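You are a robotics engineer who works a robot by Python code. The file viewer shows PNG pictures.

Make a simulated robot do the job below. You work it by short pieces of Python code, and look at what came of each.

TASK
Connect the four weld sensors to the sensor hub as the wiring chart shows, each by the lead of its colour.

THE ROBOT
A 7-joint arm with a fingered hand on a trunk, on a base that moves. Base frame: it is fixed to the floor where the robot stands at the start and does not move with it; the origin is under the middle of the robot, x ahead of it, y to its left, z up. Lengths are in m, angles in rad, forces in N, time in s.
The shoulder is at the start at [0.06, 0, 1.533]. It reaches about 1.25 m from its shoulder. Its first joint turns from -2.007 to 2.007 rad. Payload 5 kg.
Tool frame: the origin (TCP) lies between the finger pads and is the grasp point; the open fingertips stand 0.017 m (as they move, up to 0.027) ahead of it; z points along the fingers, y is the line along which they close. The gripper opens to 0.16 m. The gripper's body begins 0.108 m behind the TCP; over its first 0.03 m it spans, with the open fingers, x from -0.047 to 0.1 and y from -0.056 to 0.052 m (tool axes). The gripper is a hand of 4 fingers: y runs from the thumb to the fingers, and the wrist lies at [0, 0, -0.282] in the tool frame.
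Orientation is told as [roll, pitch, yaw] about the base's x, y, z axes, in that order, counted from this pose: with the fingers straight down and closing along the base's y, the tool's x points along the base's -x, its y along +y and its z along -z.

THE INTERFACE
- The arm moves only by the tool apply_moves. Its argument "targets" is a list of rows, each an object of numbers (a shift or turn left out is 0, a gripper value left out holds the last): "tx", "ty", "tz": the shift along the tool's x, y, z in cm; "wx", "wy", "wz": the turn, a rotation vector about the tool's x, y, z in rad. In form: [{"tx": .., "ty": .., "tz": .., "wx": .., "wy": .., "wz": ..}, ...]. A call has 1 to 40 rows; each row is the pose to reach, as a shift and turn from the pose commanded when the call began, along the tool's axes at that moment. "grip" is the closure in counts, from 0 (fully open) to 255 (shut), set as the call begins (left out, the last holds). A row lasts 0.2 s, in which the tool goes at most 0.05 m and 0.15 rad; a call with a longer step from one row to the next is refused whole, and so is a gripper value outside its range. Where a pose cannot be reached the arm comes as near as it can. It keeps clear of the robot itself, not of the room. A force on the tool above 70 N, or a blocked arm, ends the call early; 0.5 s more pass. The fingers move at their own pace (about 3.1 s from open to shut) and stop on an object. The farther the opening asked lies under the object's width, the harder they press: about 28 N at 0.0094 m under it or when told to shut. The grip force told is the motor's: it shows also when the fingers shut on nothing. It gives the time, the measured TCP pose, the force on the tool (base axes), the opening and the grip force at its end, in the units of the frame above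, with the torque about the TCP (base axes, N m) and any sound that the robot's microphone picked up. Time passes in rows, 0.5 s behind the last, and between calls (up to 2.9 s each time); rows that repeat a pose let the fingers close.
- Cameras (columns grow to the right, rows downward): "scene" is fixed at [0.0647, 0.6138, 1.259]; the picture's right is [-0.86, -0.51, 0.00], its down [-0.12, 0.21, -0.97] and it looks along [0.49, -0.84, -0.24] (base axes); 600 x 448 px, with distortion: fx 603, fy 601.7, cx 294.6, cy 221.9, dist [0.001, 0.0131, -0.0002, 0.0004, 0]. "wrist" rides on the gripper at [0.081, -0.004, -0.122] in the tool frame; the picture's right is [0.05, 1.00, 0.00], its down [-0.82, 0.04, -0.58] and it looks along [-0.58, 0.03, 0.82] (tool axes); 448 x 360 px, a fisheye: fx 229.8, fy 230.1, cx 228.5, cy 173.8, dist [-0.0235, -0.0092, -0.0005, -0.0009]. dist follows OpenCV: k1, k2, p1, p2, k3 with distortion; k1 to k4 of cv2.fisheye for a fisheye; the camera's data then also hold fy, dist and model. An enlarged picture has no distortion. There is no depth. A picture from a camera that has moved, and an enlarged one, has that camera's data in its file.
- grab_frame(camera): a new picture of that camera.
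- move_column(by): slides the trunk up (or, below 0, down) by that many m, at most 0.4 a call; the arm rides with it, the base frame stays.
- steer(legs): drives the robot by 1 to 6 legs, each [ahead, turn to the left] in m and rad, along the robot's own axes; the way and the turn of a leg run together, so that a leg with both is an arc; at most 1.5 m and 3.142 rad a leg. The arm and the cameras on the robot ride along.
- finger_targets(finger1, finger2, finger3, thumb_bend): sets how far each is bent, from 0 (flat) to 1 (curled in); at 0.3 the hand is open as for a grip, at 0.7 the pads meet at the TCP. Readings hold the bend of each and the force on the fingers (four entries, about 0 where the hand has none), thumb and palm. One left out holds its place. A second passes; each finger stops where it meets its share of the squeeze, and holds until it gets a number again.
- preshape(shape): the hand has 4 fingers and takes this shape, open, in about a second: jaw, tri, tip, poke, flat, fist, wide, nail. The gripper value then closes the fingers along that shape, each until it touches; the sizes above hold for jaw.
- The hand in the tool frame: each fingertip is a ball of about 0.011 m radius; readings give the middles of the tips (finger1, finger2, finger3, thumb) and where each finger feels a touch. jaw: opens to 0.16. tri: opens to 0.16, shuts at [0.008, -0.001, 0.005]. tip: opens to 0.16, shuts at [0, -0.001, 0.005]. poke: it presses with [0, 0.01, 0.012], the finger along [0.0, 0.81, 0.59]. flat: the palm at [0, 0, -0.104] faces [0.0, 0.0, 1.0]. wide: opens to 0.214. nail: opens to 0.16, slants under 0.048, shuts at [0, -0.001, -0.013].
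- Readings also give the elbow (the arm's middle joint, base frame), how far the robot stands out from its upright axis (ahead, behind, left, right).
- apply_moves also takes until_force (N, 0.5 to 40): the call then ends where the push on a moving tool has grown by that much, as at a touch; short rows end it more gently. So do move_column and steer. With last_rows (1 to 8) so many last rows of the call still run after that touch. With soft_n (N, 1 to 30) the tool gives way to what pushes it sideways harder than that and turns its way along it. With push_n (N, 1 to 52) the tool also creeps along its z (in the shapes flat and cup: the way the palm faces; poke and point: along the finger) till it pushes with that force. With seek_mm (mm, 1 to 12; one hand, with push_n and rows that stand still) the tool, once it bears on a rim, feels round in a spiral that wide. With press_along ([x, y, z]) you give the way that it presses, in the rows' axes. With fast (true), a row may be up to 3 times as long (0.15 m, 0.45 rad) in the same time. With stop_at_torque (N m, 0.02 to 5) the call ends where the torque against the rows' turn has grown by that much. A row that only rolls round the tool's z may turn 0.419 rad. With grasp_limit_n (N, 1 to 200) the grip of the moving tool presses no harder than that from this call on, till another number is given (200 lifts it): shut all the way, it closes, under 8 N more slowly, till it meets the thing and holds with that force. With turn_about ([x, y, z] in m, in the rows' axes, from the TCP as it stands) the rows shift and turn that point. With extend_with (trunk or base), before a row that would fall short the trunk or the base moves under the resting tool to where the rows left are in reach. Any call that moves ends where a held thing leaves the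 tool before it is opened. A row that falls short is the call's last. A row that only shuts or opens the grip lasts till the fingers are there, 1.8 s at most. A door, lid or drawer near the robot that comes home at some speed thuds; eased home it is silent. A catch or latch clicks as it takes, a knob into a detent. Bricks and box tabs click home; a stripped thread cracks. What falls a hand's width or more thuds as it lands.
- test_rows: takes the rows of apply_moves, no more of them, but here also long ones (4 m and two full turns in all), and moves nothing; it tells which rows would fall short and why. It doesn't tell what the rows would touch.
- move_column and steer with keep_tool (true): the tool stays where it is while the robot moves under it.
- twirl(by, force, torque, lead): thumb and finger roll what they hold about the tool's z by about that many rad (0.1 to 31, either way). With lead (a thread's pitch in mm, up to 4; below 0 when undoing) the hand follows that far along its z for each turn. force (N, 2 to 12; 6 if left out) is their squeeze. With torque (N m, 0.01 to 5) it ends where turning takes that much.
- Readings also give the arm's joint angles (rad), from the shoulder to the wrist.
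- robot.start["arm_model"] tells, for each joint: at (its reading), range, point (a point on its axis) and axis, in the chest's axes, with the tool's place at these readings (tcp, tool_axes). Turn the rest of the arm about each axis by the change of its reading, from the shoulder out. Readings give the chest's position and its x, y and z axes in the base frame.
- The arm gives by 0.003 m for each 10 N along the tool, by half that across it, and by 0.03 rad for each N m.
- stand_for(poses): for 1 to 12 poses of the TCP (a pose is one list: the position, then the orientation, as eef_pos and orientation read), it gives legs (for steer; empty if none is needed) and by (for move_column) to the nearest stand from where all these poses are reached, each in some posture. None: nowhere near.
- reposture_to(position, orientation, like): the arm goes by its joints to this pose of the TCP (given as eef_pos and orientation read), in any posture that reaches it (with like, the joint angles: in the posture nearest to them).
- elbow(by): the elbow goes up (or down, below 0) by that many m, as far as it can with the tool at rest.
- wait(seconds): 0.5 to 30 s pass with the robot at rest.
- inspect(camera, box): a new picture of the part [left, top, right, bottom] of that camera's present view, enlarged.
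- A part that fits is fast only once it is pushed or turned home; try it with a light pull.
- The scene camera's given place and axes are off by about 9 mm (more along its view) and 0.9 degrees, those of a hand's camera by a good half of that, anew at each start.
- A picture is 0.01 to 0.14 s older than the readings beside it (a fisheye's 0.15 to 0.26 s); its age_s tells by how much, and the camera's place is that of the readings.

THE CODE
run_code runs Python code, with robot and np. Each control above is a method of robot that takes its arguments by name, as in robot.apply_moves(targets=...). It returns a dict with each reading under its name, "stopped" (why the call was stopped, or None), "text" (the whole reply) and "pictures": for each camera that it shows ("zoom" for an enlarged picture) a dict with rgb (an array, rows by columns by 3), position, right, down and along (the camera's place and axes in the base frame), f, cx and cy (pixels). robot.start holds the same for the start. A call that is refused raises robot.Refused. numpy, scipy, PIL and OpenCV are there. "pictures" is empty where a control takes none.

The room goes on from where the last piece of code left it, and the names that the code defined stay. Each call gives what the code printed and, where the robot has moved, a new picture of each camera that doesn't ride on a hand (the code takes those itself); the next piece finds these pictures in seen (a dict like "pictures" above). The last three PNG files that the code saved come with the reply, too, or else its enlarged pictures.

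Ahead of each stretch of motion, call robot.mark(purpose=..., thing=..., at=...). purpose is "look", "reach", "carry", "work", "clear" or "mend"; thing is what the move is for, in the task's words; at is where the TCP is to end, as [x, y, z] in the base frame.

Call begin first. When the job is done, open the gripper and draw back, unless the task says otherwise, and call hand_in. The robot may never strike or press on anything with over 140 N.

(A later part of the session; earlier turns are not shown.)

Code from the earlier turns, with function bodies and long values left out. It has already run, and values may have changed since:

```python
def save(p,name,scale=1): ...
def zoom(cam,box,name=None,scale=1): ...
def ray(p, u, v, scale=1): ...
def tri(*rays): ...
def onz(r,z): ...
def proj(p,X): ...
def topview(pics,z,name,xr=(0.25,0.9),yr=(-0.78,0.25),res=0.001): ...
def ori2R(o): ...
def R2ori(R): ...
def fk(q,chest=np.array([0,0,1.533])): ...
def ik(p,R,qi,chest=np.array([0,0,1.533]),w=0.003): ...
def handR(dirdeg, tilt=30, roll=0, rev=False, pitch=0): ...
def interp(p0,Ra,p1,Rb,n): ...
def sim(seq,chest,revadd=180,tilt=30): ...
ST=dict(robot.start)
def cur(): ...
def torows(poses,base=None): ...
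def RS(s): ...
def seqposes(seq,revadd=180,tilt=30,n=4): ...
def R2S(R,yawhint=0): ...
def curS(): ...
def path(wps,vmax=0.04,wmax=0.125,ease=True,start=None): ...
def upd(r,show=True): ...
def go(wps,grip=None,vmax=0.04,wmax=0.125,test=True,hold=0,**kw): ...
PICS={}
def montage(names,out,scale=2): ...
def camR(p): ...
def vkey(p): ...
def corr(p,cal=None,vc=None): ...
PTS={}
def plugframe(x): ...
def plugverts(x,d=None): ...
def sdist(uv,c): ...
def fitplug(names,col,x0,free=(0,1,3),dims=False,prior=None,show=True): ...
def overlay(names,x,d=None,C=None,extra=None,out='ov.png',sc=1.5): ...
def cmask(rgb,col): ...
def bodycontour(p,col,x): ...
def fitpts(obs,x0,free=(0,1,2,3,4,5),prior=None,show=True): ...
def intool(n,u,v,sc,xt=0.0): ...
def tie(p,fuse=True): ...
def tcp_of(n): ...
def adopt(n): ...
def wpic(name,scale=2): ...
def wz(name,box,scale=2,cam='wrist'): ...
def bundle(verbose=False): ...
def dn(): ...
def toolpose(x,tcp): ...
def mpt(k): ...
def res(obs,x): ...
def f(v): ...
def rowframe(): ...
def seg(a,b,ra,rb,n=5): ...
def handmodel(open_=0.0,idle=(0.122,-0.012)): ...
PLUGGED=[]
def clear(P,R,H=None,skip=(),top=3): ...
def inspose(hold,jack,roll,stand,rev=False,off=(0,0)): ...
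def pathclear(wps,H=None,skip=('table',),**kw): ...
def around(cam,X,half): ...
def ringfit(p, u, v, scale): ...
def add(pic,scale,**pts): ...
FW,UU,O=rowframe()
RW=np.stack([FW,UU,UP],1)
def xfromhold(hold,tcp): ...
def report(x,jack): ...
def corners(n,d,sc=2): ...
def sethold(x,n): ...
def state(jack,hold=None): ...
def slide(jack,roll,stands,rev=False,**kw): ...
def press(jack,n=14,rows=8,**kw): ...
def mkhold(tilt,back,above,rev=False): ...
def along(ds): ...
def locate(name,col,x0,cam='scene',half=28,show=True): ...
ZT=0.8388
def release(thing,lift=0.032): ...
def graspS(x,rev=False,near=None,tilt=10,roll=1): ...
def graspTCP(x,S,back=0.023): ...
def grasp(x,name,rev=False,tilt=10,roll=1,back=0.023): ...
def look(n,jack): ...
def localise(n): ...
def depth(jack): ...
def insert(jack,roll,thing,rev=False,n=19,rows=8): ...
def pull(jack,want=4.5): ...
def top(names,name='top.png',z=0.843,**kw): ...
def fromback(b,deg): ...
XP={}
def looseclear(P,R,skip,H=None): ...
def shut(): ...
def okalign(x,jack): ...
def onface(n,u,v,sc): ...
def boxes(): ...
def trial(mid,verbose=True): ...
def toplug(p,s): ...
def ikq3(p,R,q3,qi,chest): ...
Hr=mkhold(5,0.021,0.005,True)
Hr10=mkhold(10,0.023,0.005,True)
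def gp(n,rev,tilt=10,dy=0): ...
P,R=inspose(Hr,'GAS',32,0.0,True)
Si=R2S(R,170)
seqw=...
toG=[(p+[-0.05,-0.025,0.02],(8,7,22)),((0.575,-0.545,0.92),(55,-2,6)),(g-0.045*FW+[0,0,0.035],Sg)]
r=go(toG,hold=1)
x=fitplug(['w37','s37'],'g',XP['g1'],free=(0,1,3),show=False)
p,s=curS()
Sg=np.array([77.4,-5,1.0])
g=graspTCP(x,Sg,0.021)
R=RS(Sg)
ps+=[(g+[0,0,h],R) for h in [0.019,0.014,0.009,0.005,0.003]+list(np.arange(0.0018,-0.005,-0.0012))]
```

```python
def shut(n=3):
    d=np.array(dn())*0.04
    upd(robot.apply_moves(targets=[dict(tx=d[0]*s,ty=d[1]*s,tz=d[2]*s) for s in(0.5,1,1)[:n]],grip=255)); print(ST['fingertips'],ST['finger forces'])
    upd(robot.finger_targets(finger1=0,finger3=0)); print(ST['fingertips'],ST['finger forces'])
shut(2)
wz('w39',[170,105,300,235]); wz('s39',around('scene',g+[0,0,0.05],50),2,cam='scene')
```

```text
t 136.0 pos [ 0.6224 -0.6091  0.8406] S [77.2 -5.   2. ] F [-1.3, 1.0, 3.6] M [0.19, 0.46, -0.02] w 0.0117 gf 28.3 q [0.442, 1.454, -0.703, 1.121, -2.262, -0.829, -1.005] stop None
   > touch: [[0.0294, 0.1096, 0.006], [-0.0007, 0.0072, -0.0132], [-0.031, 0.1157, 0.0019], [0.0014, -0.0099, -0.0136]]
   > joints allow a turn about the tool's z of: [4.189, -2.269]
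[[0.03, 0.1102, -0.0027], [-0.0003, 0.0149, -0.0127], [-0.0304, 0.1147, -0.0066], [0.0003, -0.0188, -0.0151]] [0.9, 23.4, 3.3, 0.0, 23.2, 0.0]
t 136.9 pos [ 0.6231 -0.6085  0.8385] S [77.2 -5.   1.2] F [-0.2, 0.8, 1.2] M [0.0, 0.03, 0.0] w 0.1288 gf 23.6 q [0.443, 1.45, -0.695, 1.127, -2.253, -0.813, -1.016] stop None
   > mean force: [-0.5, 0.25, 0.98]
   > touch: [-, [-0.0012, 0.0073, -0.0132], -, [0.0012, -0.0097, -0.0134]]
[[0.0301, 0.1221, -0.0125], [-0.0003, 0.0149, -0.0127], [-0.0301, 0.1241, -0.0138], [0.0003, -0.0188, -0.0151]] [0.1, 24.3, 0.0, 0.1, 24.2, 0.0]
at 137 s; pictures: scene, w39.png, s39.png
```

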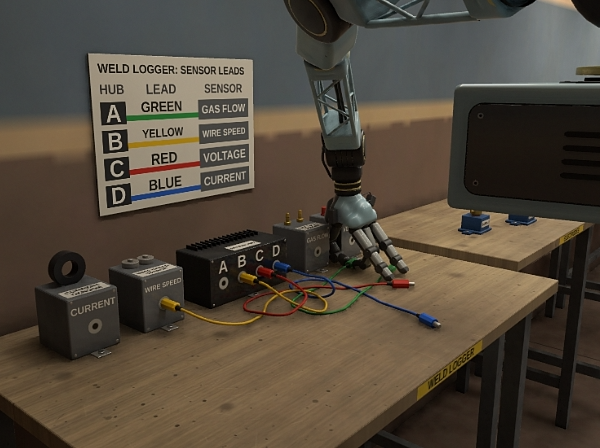

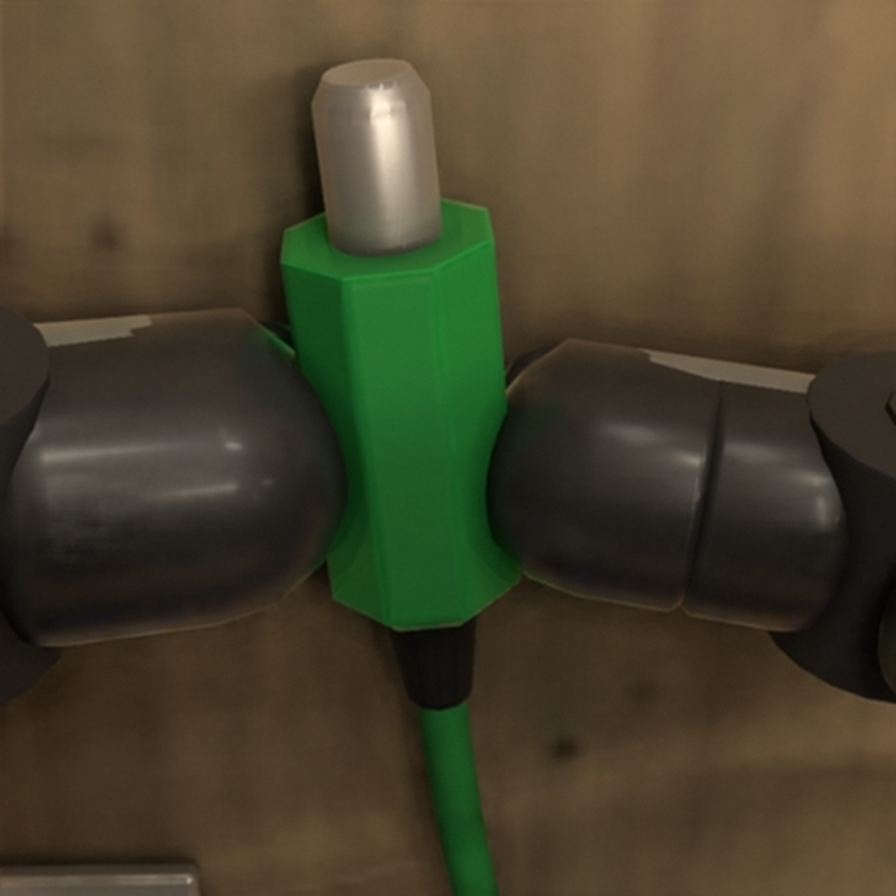

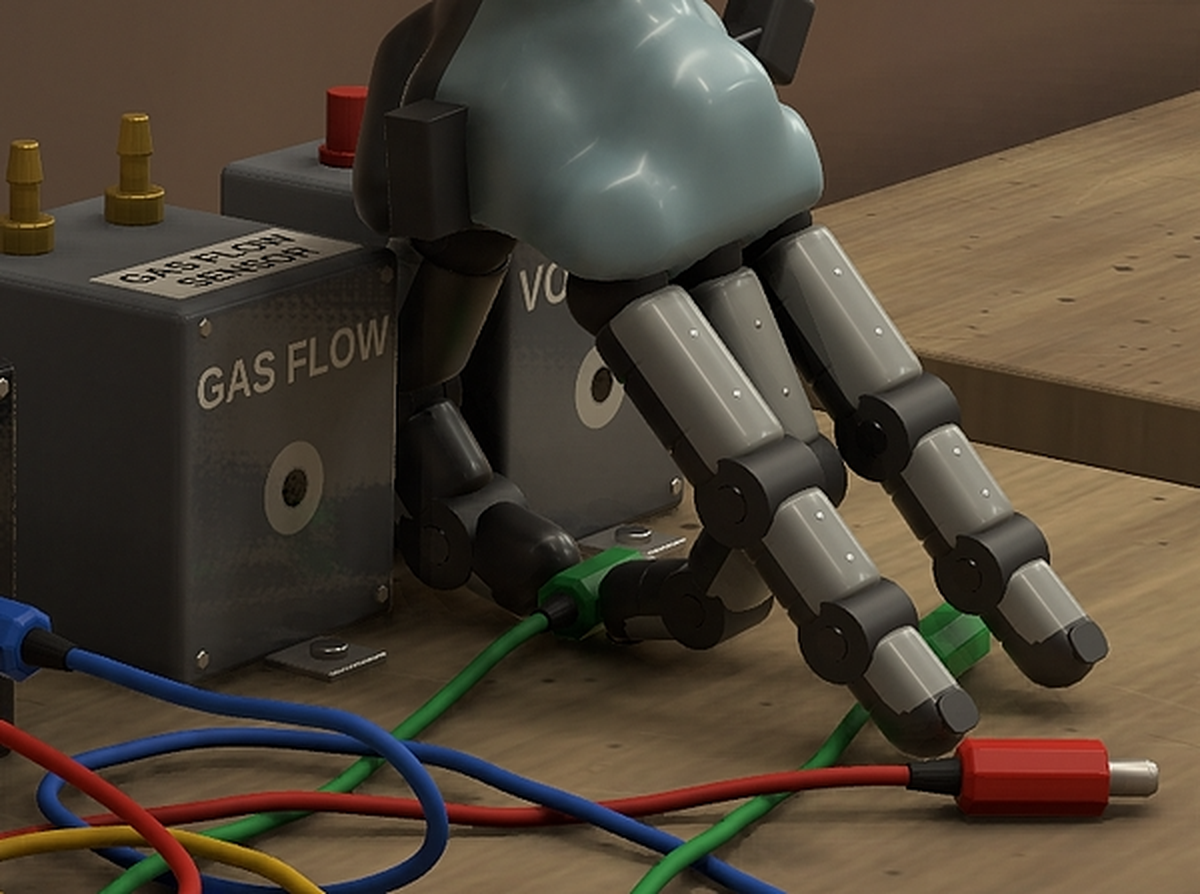

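```python
wo=corners('w39',dict(f1=(344,279),f2=(434,272),f0=(281,263),f3=(494,238),f7=(286,231),f4=(487,208),r1=(388,624),r2=(467,620),r0=(333,594),r3=(520,578),tip=(366,72)))
xb=fitpts(wo,XP['g1']); HOLD=sethold(xb,'w39'); print(HOLD,np.degrees(np.arcsin(HOLD[1][1:])))
for roll in(26,29,32,35): print(roll,clear(*inspose(HOLD,'GAS',roll,0,True),top=6))
```

```text
plug [ 0.6244 -0.6274  0.8477] [-93.8  -0.9  -0.7] res mm [-0.2  0.1 -0.  -0.1 -0.1 -0.   0.1  0.2 -0.1  0.   0.1  0.1 -0.1 -0.   0.1 -0.4 -0.1  0.2  0.1  0.   0.1 -0. ]
(array([ 0.0187, -0.0043, -0.0073]), array([ 0.9828, -0.1568,  0.098 ])) [-9.0222  5.6214]
26 [(-2.9, 'thumb', 'gas'), (-1.3, 'f1', 'volt'), (9.7, 'f2', 'gas'), (12.6, 'thumb', 'hub'), (15.3, 'palm', 'gastop'), (18.6, 'thumb', 'table')]
29 [(-2.9, 'thumb', 'gas'), (2.5, 'f1', 'volt'), (9.7, 'f2', 'gas'), (12.1, 'thumb', 'hub'), (16.3, 'thumb', 'table'), (16.8, 'palm', 'gastop')]
32 [(-2.9, 'thumb', 'gas'), (7.1, 'f1', 'volt'), (9.7, 'f2', 'gas'), (11.8, 'thumb', 'hub'), (13.0, 'palm', 'hub'), (14.1, 'thumb', 'table')]
35 [(-2.9, 'thumb', 'gas'), (8.1, 'palm', 'hub'), (9.7, 'f2', 'gas'), (11.5, 'thumb', 'hub'), (12.0, 'f1', 'volt'), (12.0, 'thumb', 'table')]
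at 137 s; pictures: ov.png
```

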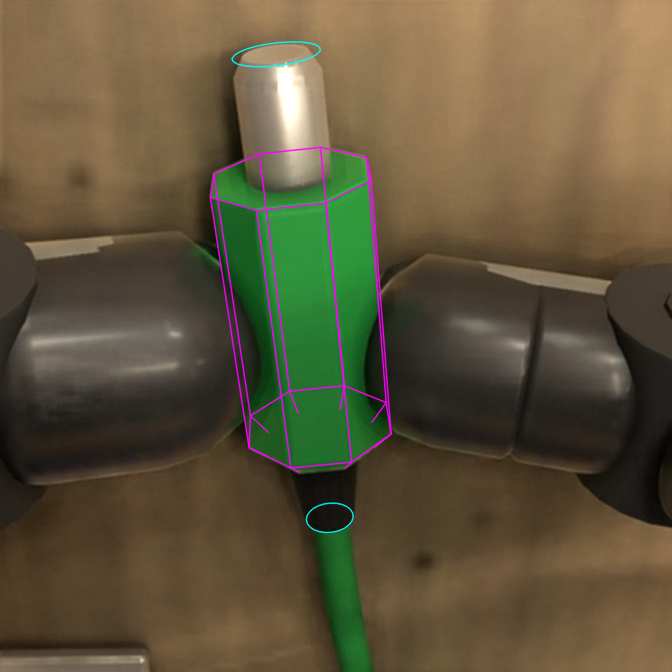

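```python
del XP['g1']
P,R=inspose(HOLD,'GAS',33,0.027,True); S=R2S(R,170); print(P,S)
p,s=curS()
wps=[(p-0.006*FW+[0,0,0.012],s),(p-0.04*FW+[0,0,0.034],s+[3,0,2]),(P-0.038*FW+[0,-0.025,0.010],(122,-5,17)),(P-0.016*FW+[0,-0.004,0.003],S+[-10,0,-2]),(P,S)]
c=pathclear(wps)
robot.mark(purpose='carry',thing='plug of the green lead to the gas flow sensor',at=P.tolist())
if c>2:
    r=go(wps,hold=1,vmax=0.025); print(ST['finger forces'])
    wz('w40',around('wrist',PTS['GAS']-0.02*FW,85)); wz('s40',around('scene',PTS['GAS']-0.025*FW,37),2,cam='scene')
```

```text
[ 0.6367 -0.548   0.8771] [158.8955 -11.5069  32.5408]
rows 15 least clearance (-2.3, 'thumb', 'gas') row 3 table mm [16 34 38 39 40 40 39 37 35 31 27 22 18 15 13]
at 137 s; pictures: none, as the robot has not moved
```

```python
print(clear(*cur(),skip=('table',)))
wps=[(p-0.008*FW-0.001*UU+[0,0,0.012],s),(p-0.028*FW-0.002*UU+[0,0,0.026],s),(p-0.05*FW+0.003*UU+[0,0,0.036],s+[7,0,3]),(P-0.038*FW+[0,-0.022,0.010],(122,-8,18)),(P-0.016*FW+[0,-0.004,0.003],S+[-10,0,-2]),(P,S)]
c=pathclear(wps,vmax=0.025)
if c>2:
    r=go(wps,hold=1,vmax=0.025); print(ST['finger forces'])
    wz('w40',around('wrist',PTS['GAS']-0.02*FW,85)); wz('s40',around('scene',PTS['GAS']-0.025*FW,37),2,cam='scene')
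```

```text
[(2.2, 'palm', 'gas'), (3.0, 'thumb', 'gas'), (7.0, 'thumb', 'volt')]
rows 16 least clearance (4.1, 'thumb', 'gas') row 0 table mm [10 24 33 36 38 38 39 38 37 34 31 26 22 18 15 13]
t 140.7 pos [ 0.6357 -0.5482  0.8765] S [159.1 -11.4  32.4] F [-0.4, 0.2, -0.9] M [-0.02, -0.05, -0.03] w 0.1288 gf 24.1 q [0.105, 1.351, -0.71, 1.567, -2.435, -0.171, -2.187] stop None
   > touch: [-, [-0.0014, 0.0066, -0.0132], -, [0.0001, -0.0105, -0.014]]
   > joints allow a turn about the tool's z of: [5.585, -1.047]
[0.0, 24.2, 0.0, 0.0, 24.4, 0.0]
at 141 s; pictures: scene, w40.png, s40.png
```

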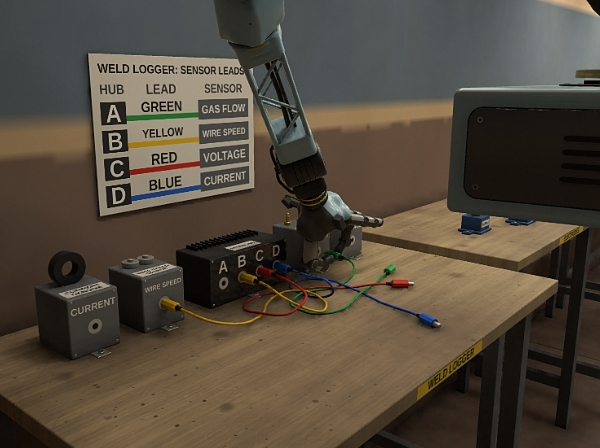

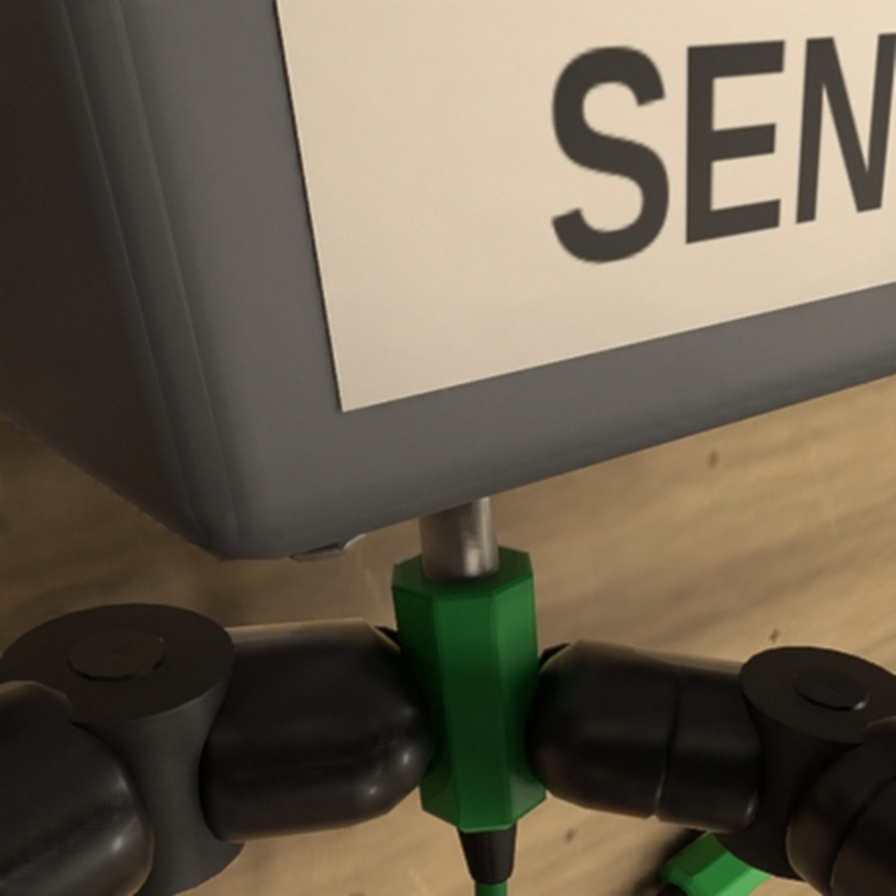

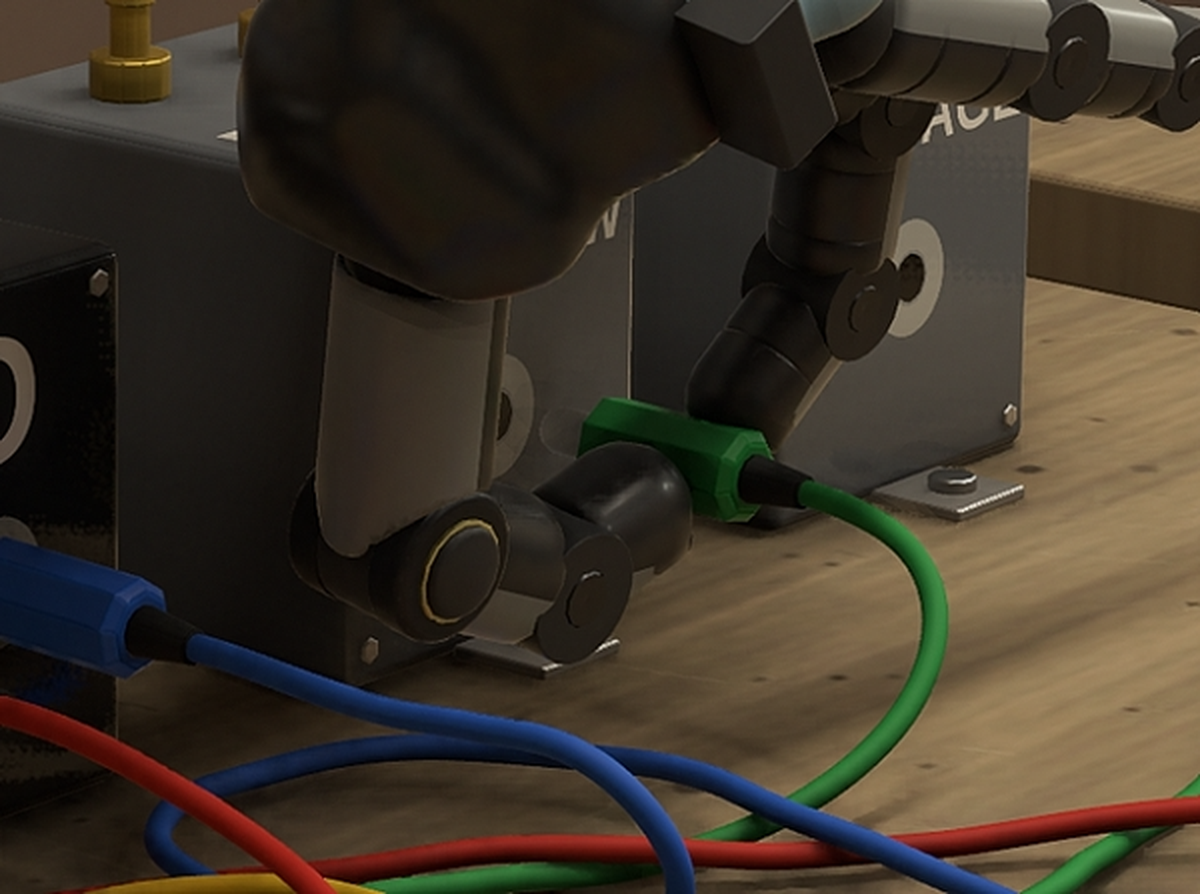

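```python
wo=corners('w40',dict(f1=(438,598),f2=(494,593),f0=(391,586),f3=(533,573),f7=(395,565),f4=(528,551),r1=(462,825),r2=(513,824),r0=(421,808),r3=(545,796)))
x0=xfromhold(HOLD,tcp_of('w40')); report(x0,'GAS')
xa=fitpts(wo,x0,show=False); report(xa,'GAS')
wz('s40z',around('scene',PTS['GAS']-0.035*FW,15),2,cam='scene')
xb=fitpts(wo+corners('s40',dict(back=(803,494))),x0,show=False); report(xb,'GAS'); print(toolpose(xb,tcp_of('w40')))
overlay(['w40','s40z'],xb,sc=1.7)
for nm,a,b in(('barbL',(145,115),(366,665)),('barbR',(256,88),(305,661))):
    X,e=tri(ray(corr(PICS['Zi']),*a,1.6),ray(corr(PICS['Zb']),*b,2)); print(nm,(X-PTS['GAS'])@RW,e)
P,R=inspose(HOLD,'GAS',33,0,True); print('cam',(P+R@np.array([0.088,-0.004,-0.13])-PTS['GAS'])@RW)
```

```text
tip-jack (fw,left,up) mm [-15.   -0.3  -0.5] axis off deg [ 0.1 -0. ]
plug [ 0.6542 -0.5459  0.8829] [-11.2   0.7 -30.6] res mm [-0.4  0.   0.2 -0.1  0.2  0.   0.2 -0.1 -0.2  0.1  0.1  0.2 -0.3  0.1  0.  -0.4  0.   0.   0.2  0. ]
tip-jack (fw,left,up) mm [-15.3  -1.1  -0.8] axis off deg [-0.9  0.7]
plug [ 0.6555 -0.5449  0.8849] [-10.7   1.9 -30.1] res mm [-0.4  0.1  0.4 -0.  -0.  -0.   0.4 -0.2 -0.5 -0.2  0.2 -0.1 -0.4  0.3  0.  -0.2 -0.2  0.1  0.2  0.1  0.4  0. ]
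tip-jack (fw,left,up) mm [-14.2   0.2   1.4] axis off deg [-0.3  1.9]
(array([ 0.0196, -0.0041, -0.0087]), array([[ 0.9885, -0.1276,  0.0807],
       [-0.1319, -0.99  ,  0.0499],
       [ 0.0735, -0.06  , -0.9955]]))
barbL [0.0727 0.0214 0.0827] [0.000800846985651568, 0.0008008469856516174]
barbR [ 0.0723 -0.0223  0.0832] [0.0003880539265398369, 0.0003880539265396879]
cam [0.0561 0.0626 0.1132]
at 141 s; pictures: s40z.png, ov.png
```

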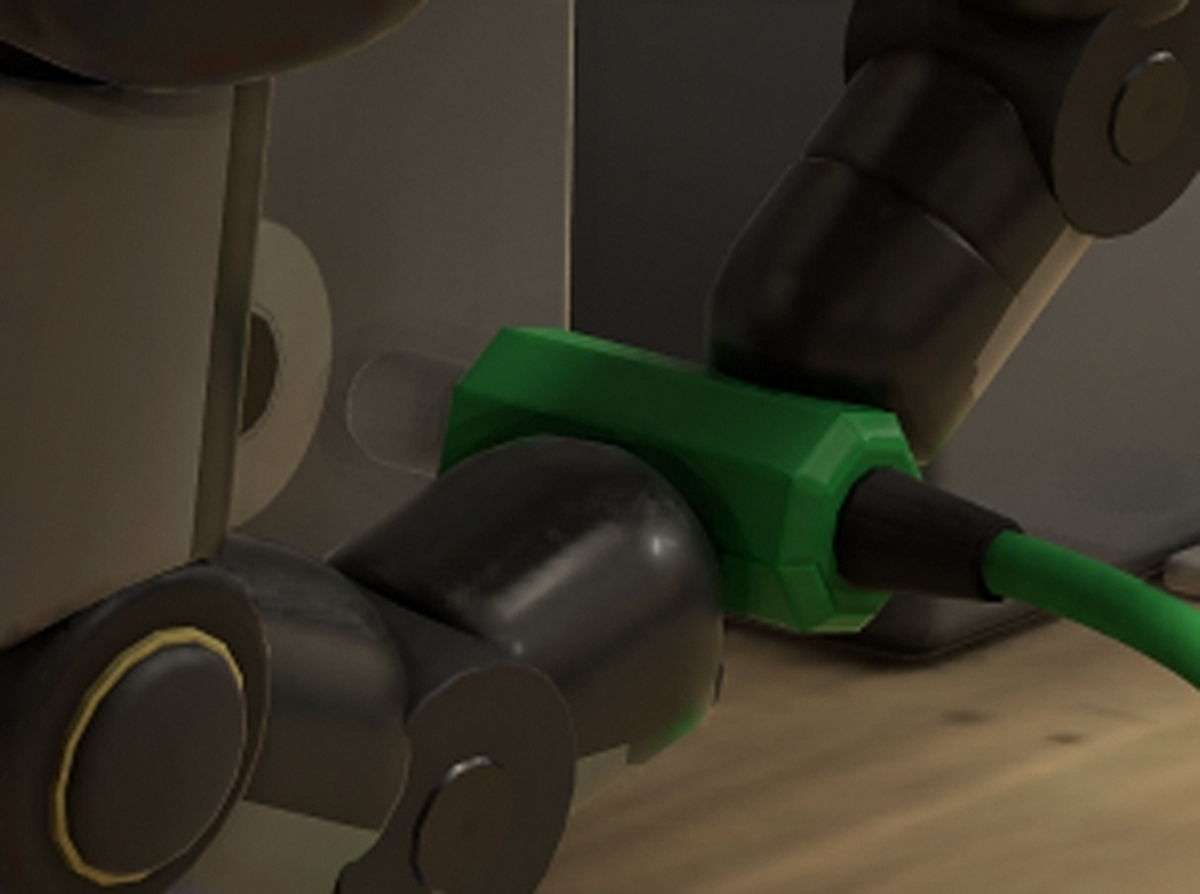

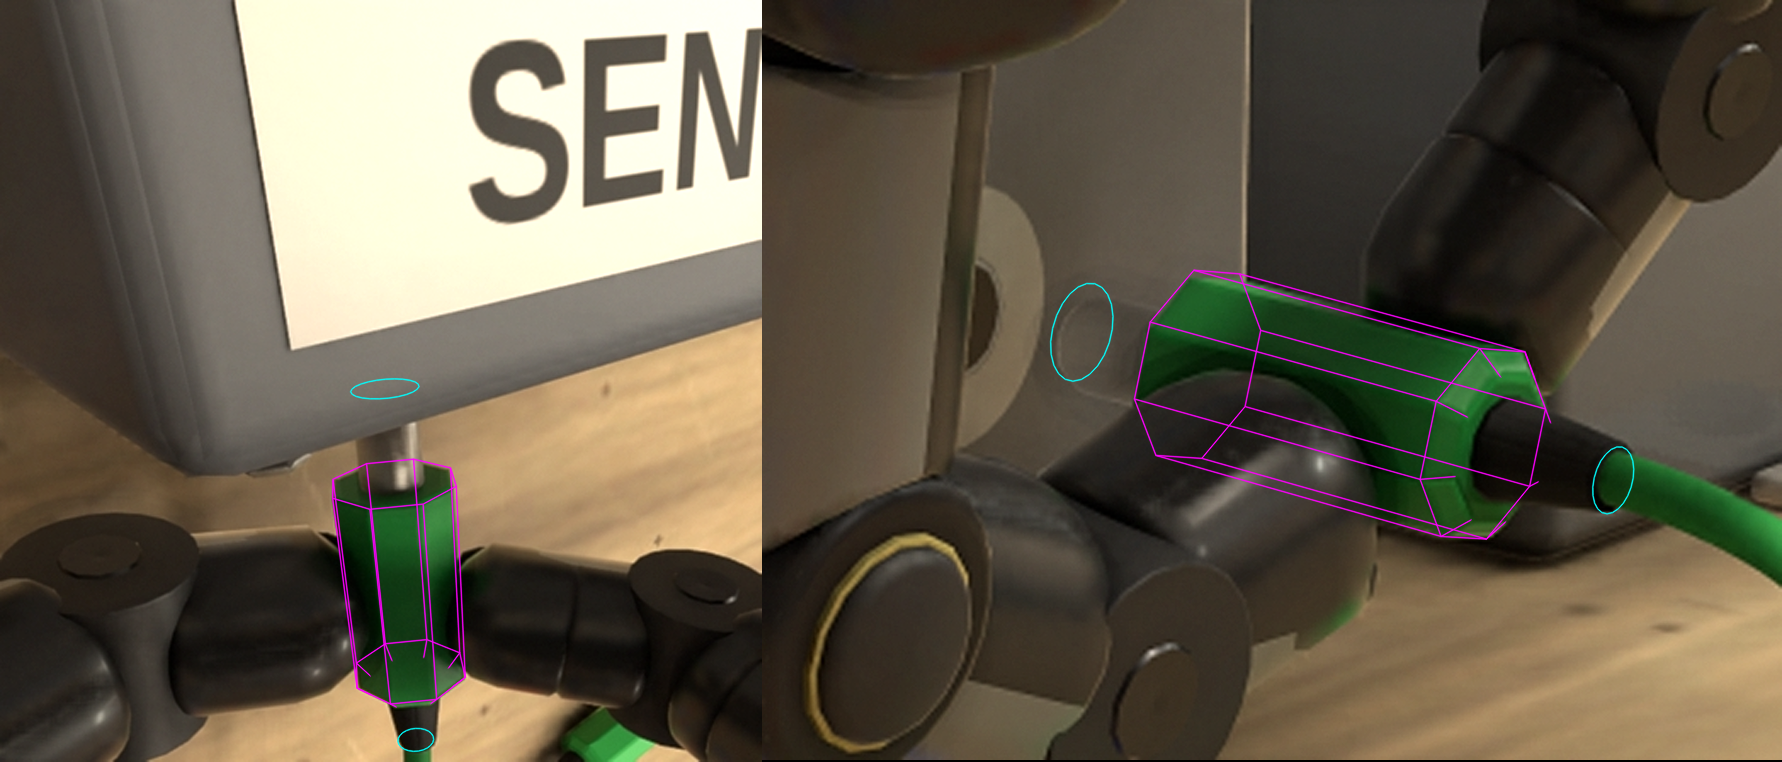

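```python
so=corners('s40z',dict(f2=(503,328),f3=(557,328),f1=(456,388),r2=(838,413),r3=(894,413),r1=(793,478),r0=(780,563),r7=(800,630),r6=(860,632),back=(1002,562)))
xb=fitpts(wo+so,x0,show=False); report(xb,'GAS'); HOLD=sethold(xb,'w40'); print(HOLD,np.degrees(np.arcsin(HOLD[1][1:])))
overlay(['w40','s40z'],xb,sc=1.7)
P,R=inspose(HOLD,'GAS',33,0.001,True)
for nm,pt in(('th dip',(0,-0.045,-0.0185)),('th mcp',(0,-0.066,-0.055)),('th ball',(0,-0.019,-0.015))): print(nm,(P+R@np.array(pt)-PTS['GAS'])@RW)
print(clear(P,R,top=5))
```

```text
plug [ 0.6553 -0.545   0.8845] [-10.7   1.1 -31.6] res mm [-0.7 -0.1  0.  -0.2 -0.2 -0.1  0.2 -0.2 -0.4 -0.2  0.2 -0.1 -0.5  0.3 -0.  -0.2 -0.1  0.1  0.3  0.1  0.3 -0.3  0.3 -0.2  0.  -0.1  0.4 -0.2  0.2 -0.1  0.
 -0.3 -0.2  0.3  0.3  0.2 -0.2  0.1  0.1 -0. ]
tip-jack (fw,left,up) mm [-14.3   0.    0.8] axis off deg [-0.3  1.1]
(array([ 0.0195, -0.0042, -0.0083]), array([ 0.9865, -0.1402,  0.0847])) [-8.0572  4.86  ]
th dip [-0.0153  0.0409 -0.0164]
th mcp [-0.0155  0.0786  0.0025]
th ball [-0.0187  0.0174 -0.0053]
[(-0.7, 'thumb', 'gas'), (7.5, 'f1', 'volt'), (11.0, 'palm', 'hub'), (11.1, 'f2', 'gas'), (12.7, 'thumb', 'table')]
at 141 s; pictures: ov.png
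```

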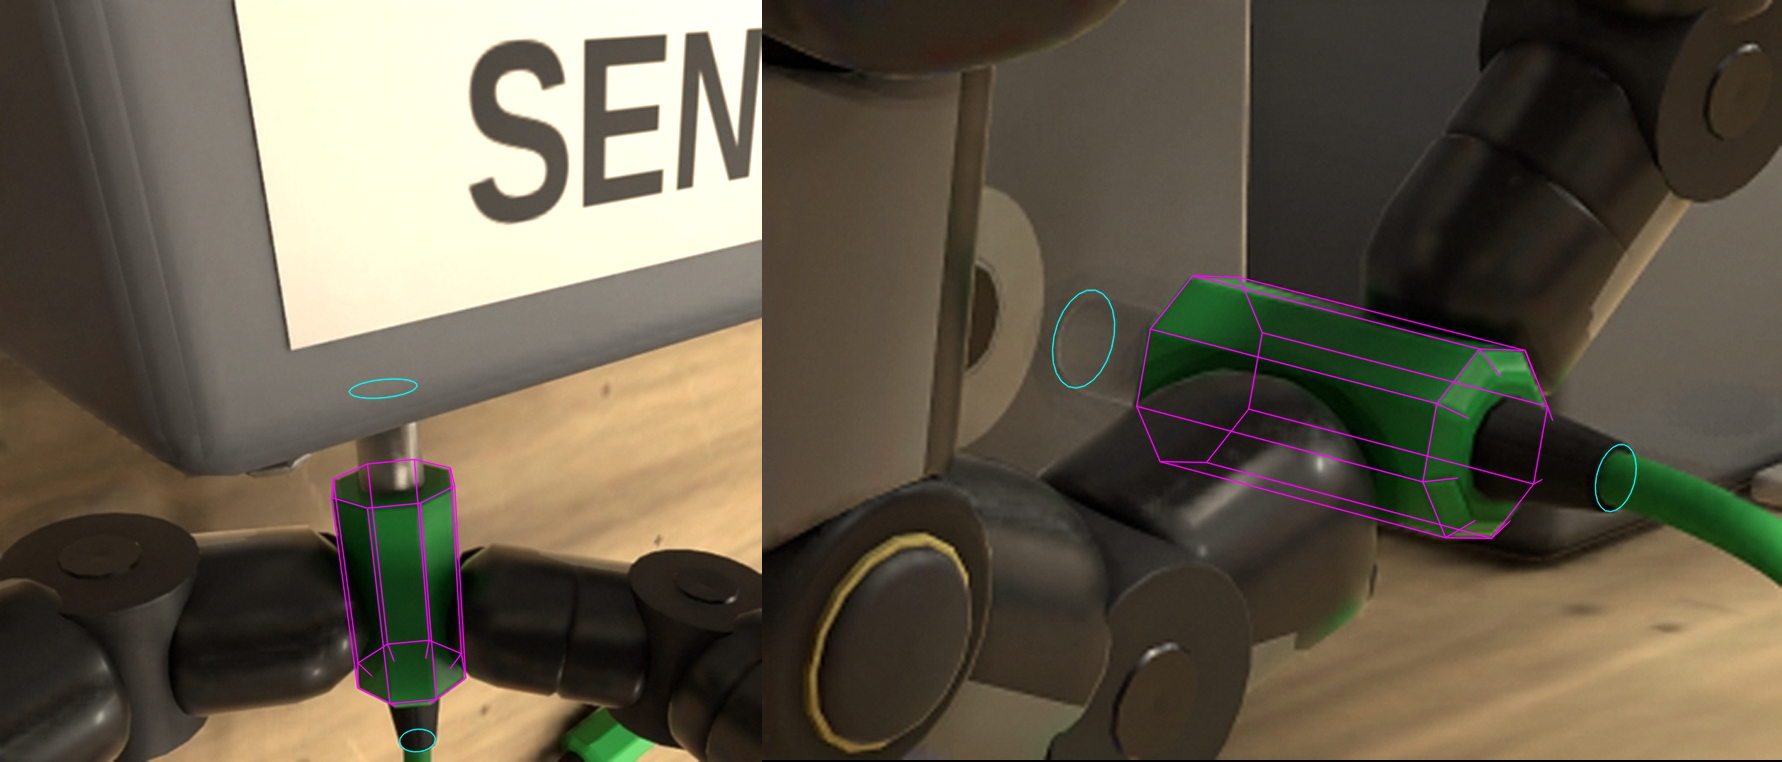

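```python
c,a=HOLD; tip=c+0.008*a; a2=np.array([a[0],-np.sin(np.radians(6)),a[2]]); a2/=np.linalg.norm(a2); HOLD=(tip-0.008*a2,a2)
print(clear(*inspose(HOLD,'GAS',33,0.001,True),top=5))
t=robot.test_rows(targets=torows([inspose(HOLD,'GAS',33,s_,True) for s_ in(0.02,0.01,0,-0.012)]))['text'].split('\n')[0]; print(t)
if 'every row' in t:
    ok=insert('GAS',33,'plug of the green lead into the gas flow sensor',rev=True); print(ok)
    if ok: pull('GAS'); PLUGGED.append('GAS')
wz('s41',around('scene',PTS['GAS']-0.025*FW,37),2,cam='scene')
```

```text
[(0.9, 'thumb', 'gas'), (6.3, 'f1', 'volt'), (10.4, 'palm', 'hub'), (10.6, 'f2', 'gas'), (13.2, 'thumb', 'table')]
every row is in reach
t 143.2 pos [ 0.6565 -0.5537  0.878 ] S [162.4  -9.   32.8] F [-0.1, 0.7, 1.1] M [0.03, 0.0, 0.02] w 0.129 gf 24.7 q [0.091, 1.384, -0.747, 1.501, -2.456, -0.243, -2.183] stop stopped in row 10: the force on the tool changed by as much as was asked; the commanded pose now lies on the row's line, as far along as the tool got
   > touch: [-, [-0.001, 0.0073, -0.0133], -, [0.0009, -0.01, -0.014]]
   > joints allow a turn about the tool's z of: [5.585, -1.047]
   > stopped in row 10: the force on the tool changed by as much as was asked; the commanded pose now lies on the row's line, as far along as the tool got
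front-jack mm [-5.8 -0.7  1.1] F(fw,l,up) [-0.2  0.7  1.1] fingers [0.0, 24.4, 0.1, 0.0, 24.6, 0.1]
t 144.9 pos [ 0.6617 -0.5534  0.8771] S [162.6  -8.9  32.6] F [-17.4, 5.8, -0.1] M [-0.08, -0.17, 0.16] w 0.1291 gf 25.6 q [0.087, 1.396, -0.759, 1.477, -2.456, -0.265, -2.173] stop None
   > mean force: [-12.38, 4.05, 0.1]
   > touch: [-, [-0.0012, 0.0074, -0.0133], -, [0.001, -0.0094, -0.0139]]
   > joints allow a turn about the tool's z of: [5.585, -1.047]
   > heard: snap
front-jack mm [-0.8  0.5  0.2] F(fw,l,up) [-18.2   2.6  -0.1] fingers [0.0, 23.9, 0.0, 0.1, 26.4, 0.0]
True
t 146.2 pos [ 0.6616 -0.553   0.8771] S [162.6  -8.9  32.6] F [3.5, -0.7, -1.7] M [0.02, 0.06, -0.04] w 0.1293 gf 25.1 q [0.087, 1.391, -0.756, 1.485, -2.454, -0.258, -2.176] stop None
   > mean force: [3.33, -0.06, -1.23]
   > touch: [-, [-0.0019, 0.007, -0.013], -, [0.001, -0.0104, -0.014]]
   > joints allow a turn about the tool's z of: [5.585, -1.047]
front-jack mm [-0.9  0.9  0.2] F(fw,l,up) [ 3.6 -0.1 -1.7] fingers [0.0, 24.0, 0.0, 0.1, 25.2, 0.0]
at 146 s; pictures: scene, s41.png
```

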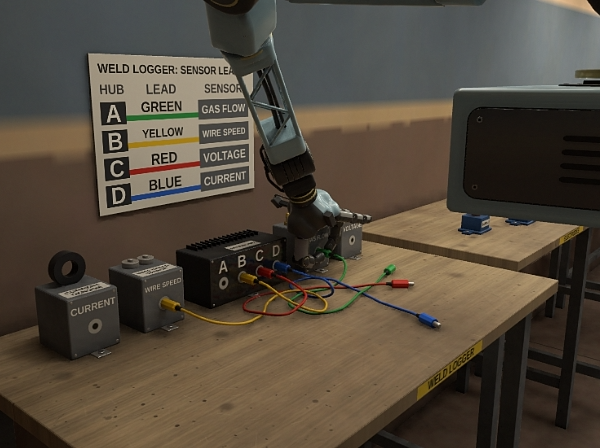

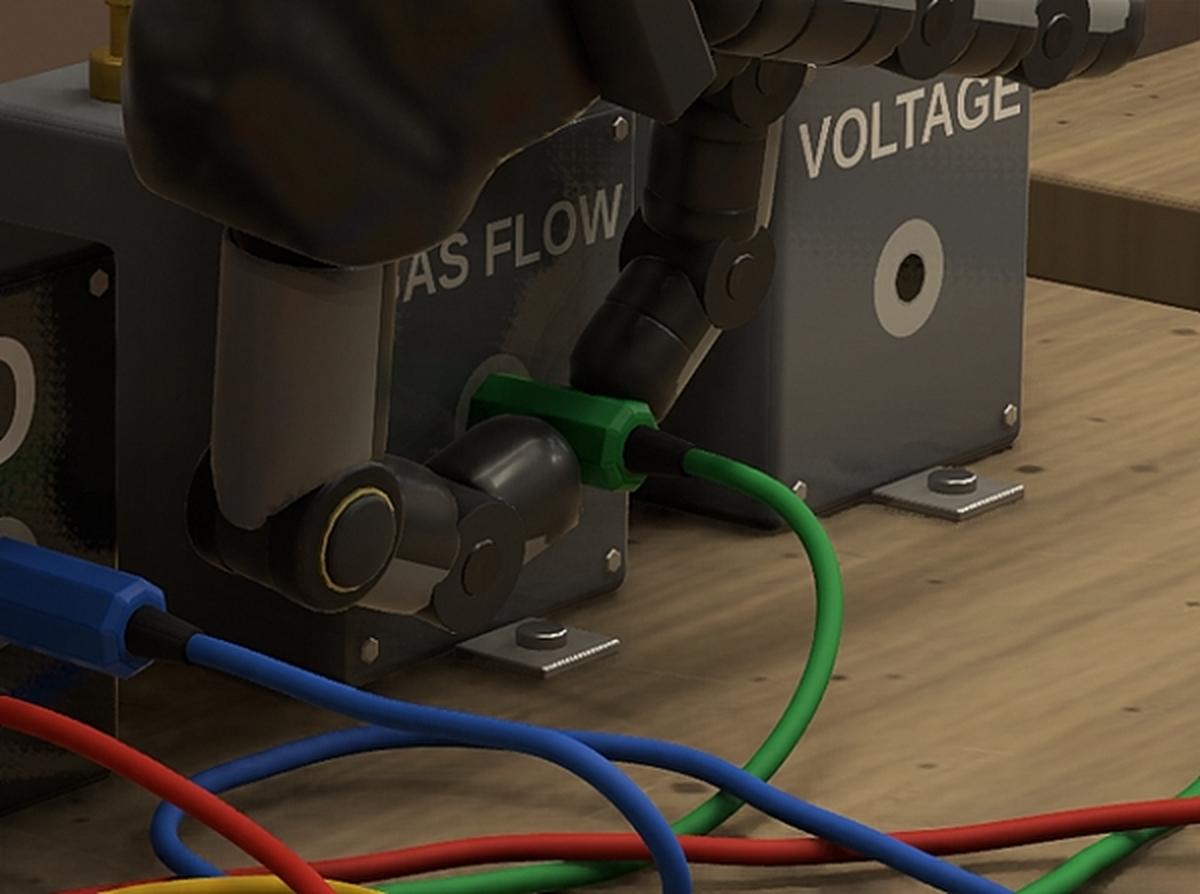

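```python
XP['r1']=locate('s42','r',XP['r1'],half=20,show=False); XP['g2']=locate('s42g','g',XP['g2'],half=20,show=False)
xr=XP['r1'].copy(); xr[3]=np.radians(-148)
S=graspS(xr,True,near=30,tilt=9,roll=2); g=graspTCP(xr,S); print(g,S,looseclear(g,RS(S),'r1'))
p,s=curS()
def toplug(p,s): return [(p+[-0.04,-0.004,0.022],(s[0]-16,-9,24)),((0.55,-0.54,0.925),(85,-9,10)),(g+[0.008,0.0,0.05],S+[6,0,0]),(g+[0,0,0.027],S)]
P,R=inspose(Hr10,'VOLT',25,0.0,True); Si=R2S(R,170)
p1=p+[-0.005,0.018,0.027]
ps=path([(p1,s)]+toplug(p1,s)+[(g,S),(g+[0.02,-0.01,0.05],S+[20,0,4]),((0.56,-0.62,0.905),(105,-10,15)),(P-0.045*FW,Si-[10,0,0]),(P+0.012*FW,Si)],vmax=0.06,wmax=0.2)
t=robot.test_rows(targets=torows(ps))['text'].split('\n')[0]; print(len(ps),t)
if 'every row' in t:
    release('plug of the green lead in the gas flow sensor')
    p,s=curS(); wps=toplug(p,s); c=pathclear(wps,handmodel(0.006))
    robot.mark(purpose='reach',thing='second plug of the red lead',at=g.tolist())
    r=go(wps,hold=1) if c>3 else None
    if r: XP['r1']=locate('w43','r',XP['r1'],cam='wrist',half=55); wpic('w43f')
```

```text
plug [ 0.4628 -0.543   0.8472] [-149.4    0.     0. ] inl 0.83 
plug [ 0.4628 -0.543   0.8472] [-149.4    0.     0. ] inl 0.83 
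plug [ 0.5323 -0.6308  0.8472] [-447.8    0.     0. ] inl 0.91 
plug [ 0.5323 -0.6308  0.8472] [-447.8    0.     0. ] inl 0.91 
[ 0.4791 -0.53    0.8403] [32. -9.  2.] [(3.3, 'thumb', 'g2'), (32.7, 'f1', 'b1'), (43.5, 'f3', 'b1')]
27 every row is in reach
t 148.1 pos [ 0.6566 -0.5344  0.9048] S [162.4  -9.   32.8] F [-0.2, 0.6, -0.8] M [0.02, 0.0, 0.02] w 0.0281 gf 0.0 q [0.051, 1.333, -0.761, 1.56, -2.456, -0.25, -2.189] stop None
   > joints allow a turn about the tool's z of: [5.585, -1.047]
rows 20 least clearance (12.3, 'thumb', 'hub') row 0 table mm [45 59 68 70 72 73 75 76 77 78 79 79 80 79 76 72 66 57 44 28]
t 152.5 pos [ 0.4785 -0.5304  0.8675] S [31.8 -9.1  2. ] F [0.4, -0.4, 0.2] M [0.0, 0.01, 0.0] w 0.028 gf 0.0 q [0.213, 1.417, -0.93, 1.621, -1.911, -0.86, -0.606] stop None
   > joints allow a turn about the tool's z of: [3.665, -2.967]
plug [ 0.4648 -0.5419  0.8472] [-146.3    0.     0. ] inl 1.00 
plug [ 0.4648 -0.5419  0.8472] [-146.3    0.     0. ] inl 1.00
at 153 s; pictures: scene, ov.png, w43f.png
```

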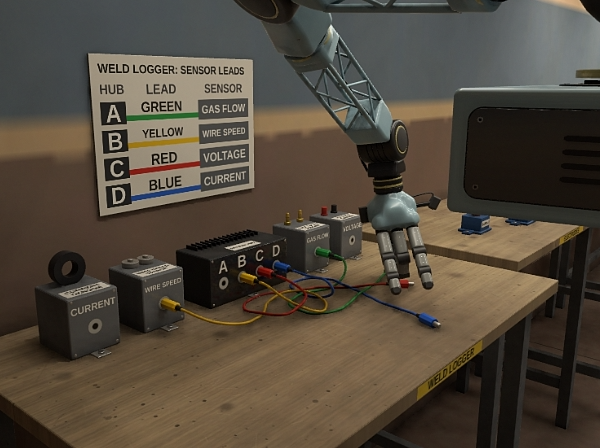

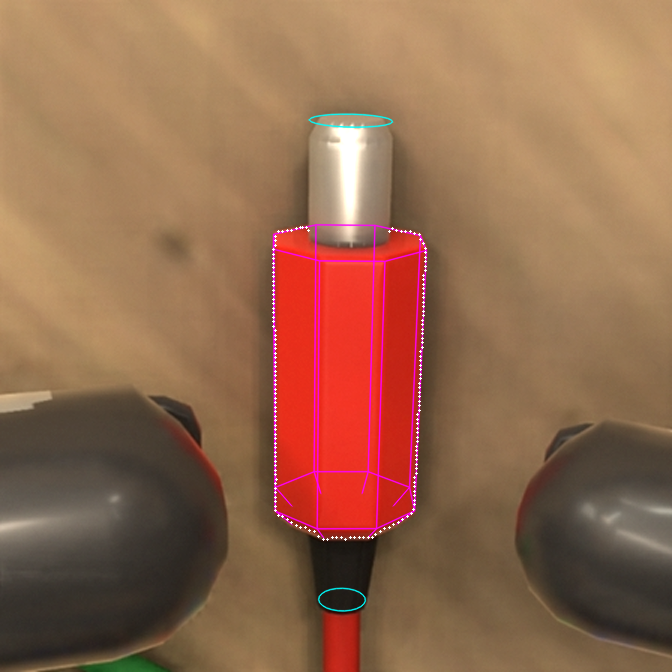

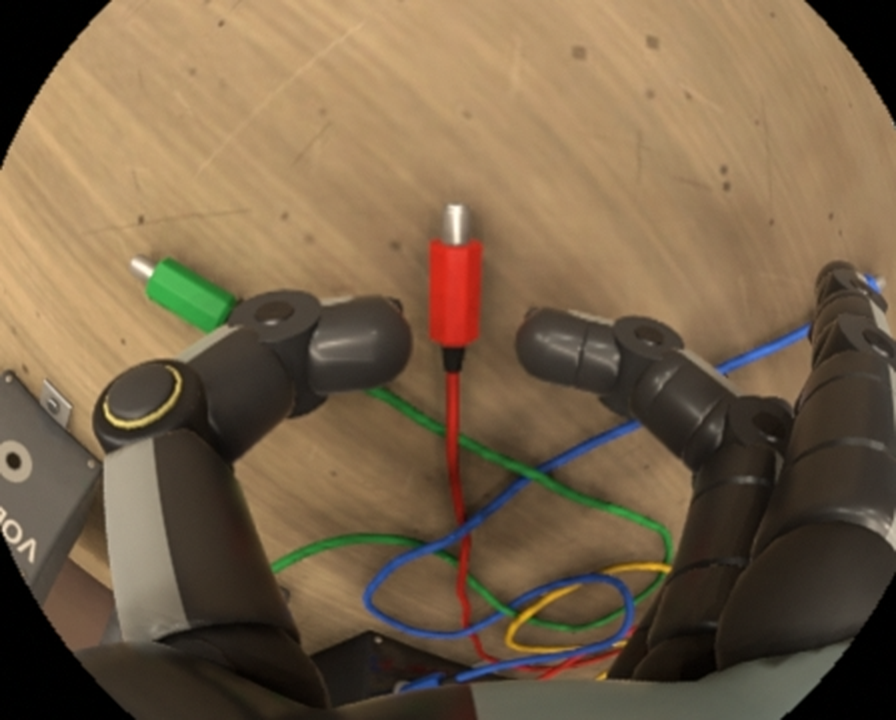

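```python
x=XP['r1']; S=graspS(x,True,near=30,tilt=9,roll=2); g=graspTCP(x,S); R=RS(S)
cb=np.array([onz(ray(corr(PICS['w43f']),u,v,2),ZT+0.003) for u,v in((600,442),(640,427),(725,368),(800,330))]); print(cb)
for nm,pt in(('f1',(.03,.124,-.015)),('f3',(-.03,.124,-.015)),('thdip',(0,-.052,-.0185))): print(nm,g+R@np.array(pt))
print(looseclear(g,R,'r1'))
```

```text
[[ 0.5006 -0.4392  0.8418]
 [ 0.4847 -0.4279  0.8418]
 [ 0.4393 -0.4124  0.8418]
 [ 0.3985 -0.3865  0.8418]]
f1 [ 0.3895 -0.4411  0.8641]
f3 [ 0.4386 -0.4079  0.8547]
thdip [ 0.5123 -0.5706  0.8567]
[(3.0, 'thumb', 'g2'), (33.5, 'f1', 'b1'), (41.5, 'f3', 'b1')]
at 153 s; pictures: none, as the robot has not moved
```

```python
g=grasp(XP['r1'],'w43',rev=True,tilt=8,roll=2.7)
if abs(cur()[0][2]-g[2]+0.0005)<0.0025: shut(2)
wz('w44',[170,105,300,235])
```

```text
t 154.8 pos [ 0.4799 -0.5279  0.8408] S [34.1 -8.   2.6] F [0.2, -0.2, 2.4] M [0.05, 0.03, 0.02] w 0.0279 gf 0.1 q [0.237, 1.447, -0.897, 1.59, -1.89, -0.845, -0.648] stop stopped in row 9: the force on the tool changed by as much as was asked; the commanded pose now lies on the row's line, as far along as the tool got
   > touch: [-, -, -, [-0.0067, -0.0211, -0.0018]]
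   > joints allow a turn about the tool's z of: [3.665, -2.967]
   > stopped in row 9: the force on the tool changed by as much as was asked; the commanded pose now lies on the row's line, as far along as the tool got
target [ 0.4808 -0.5282  0.8403]
t 156.6 pos [ 0.481  -0.5265  0.8412] S [34.3 -7.7  3.4] F [-1.4, 1.3, 4.0] M [0.41, 0.14, 0.07] w 0.0098 gf 28.4 q [0.241, 1.447, -0.899, 1.583, -1.901, -0.86, -0.642] stop None
   > touch: [-, [0.001, 0.0068, -0.0124], -, [-0.0002, -0.0101, -0.0141]]
   > joints allow a turn about the tool's z of: [3.665, -2.967]
[[0.0295, 0.1065, -0.0024], [-0.0006, 0.0136, -0.0125], [-0.0302, 0.1187, -0.0102], [0.0003, -0.019, -0.0148]] [0.1, 24.6, 0.0, 0.0, 24.6, 0.0]
t 157.5 pos [ 0.4816 -0.5283  0.8387] S [34.  -7.9  2.7] F [0.8, 0.4, -0.3] M [0.03, -0.01, 0.01] w 0.1267 gf 25.3 q [0.237, 1.447, -0.897, 1.59, -1.892, -0.846, -0.646] stop None
   > mean force: [-0.35, -0.03, 0.6]
   > touch: [-, [-0.0002, 0.0076, -0.0127], -, [-0.0002, -0.0105, -0.0141]]
[[0.0301, 0.1181, -0.0096], [-0.0006, 0.0136, -0.0125], [-0.0299, 0.1255, -0.0163], [0.0003, -0.019, -0.0148]] [0.0, 25.6, 0.0, 0.0, 25.5, 0.0]
at 158 s; pictures: scene, w44.png
```

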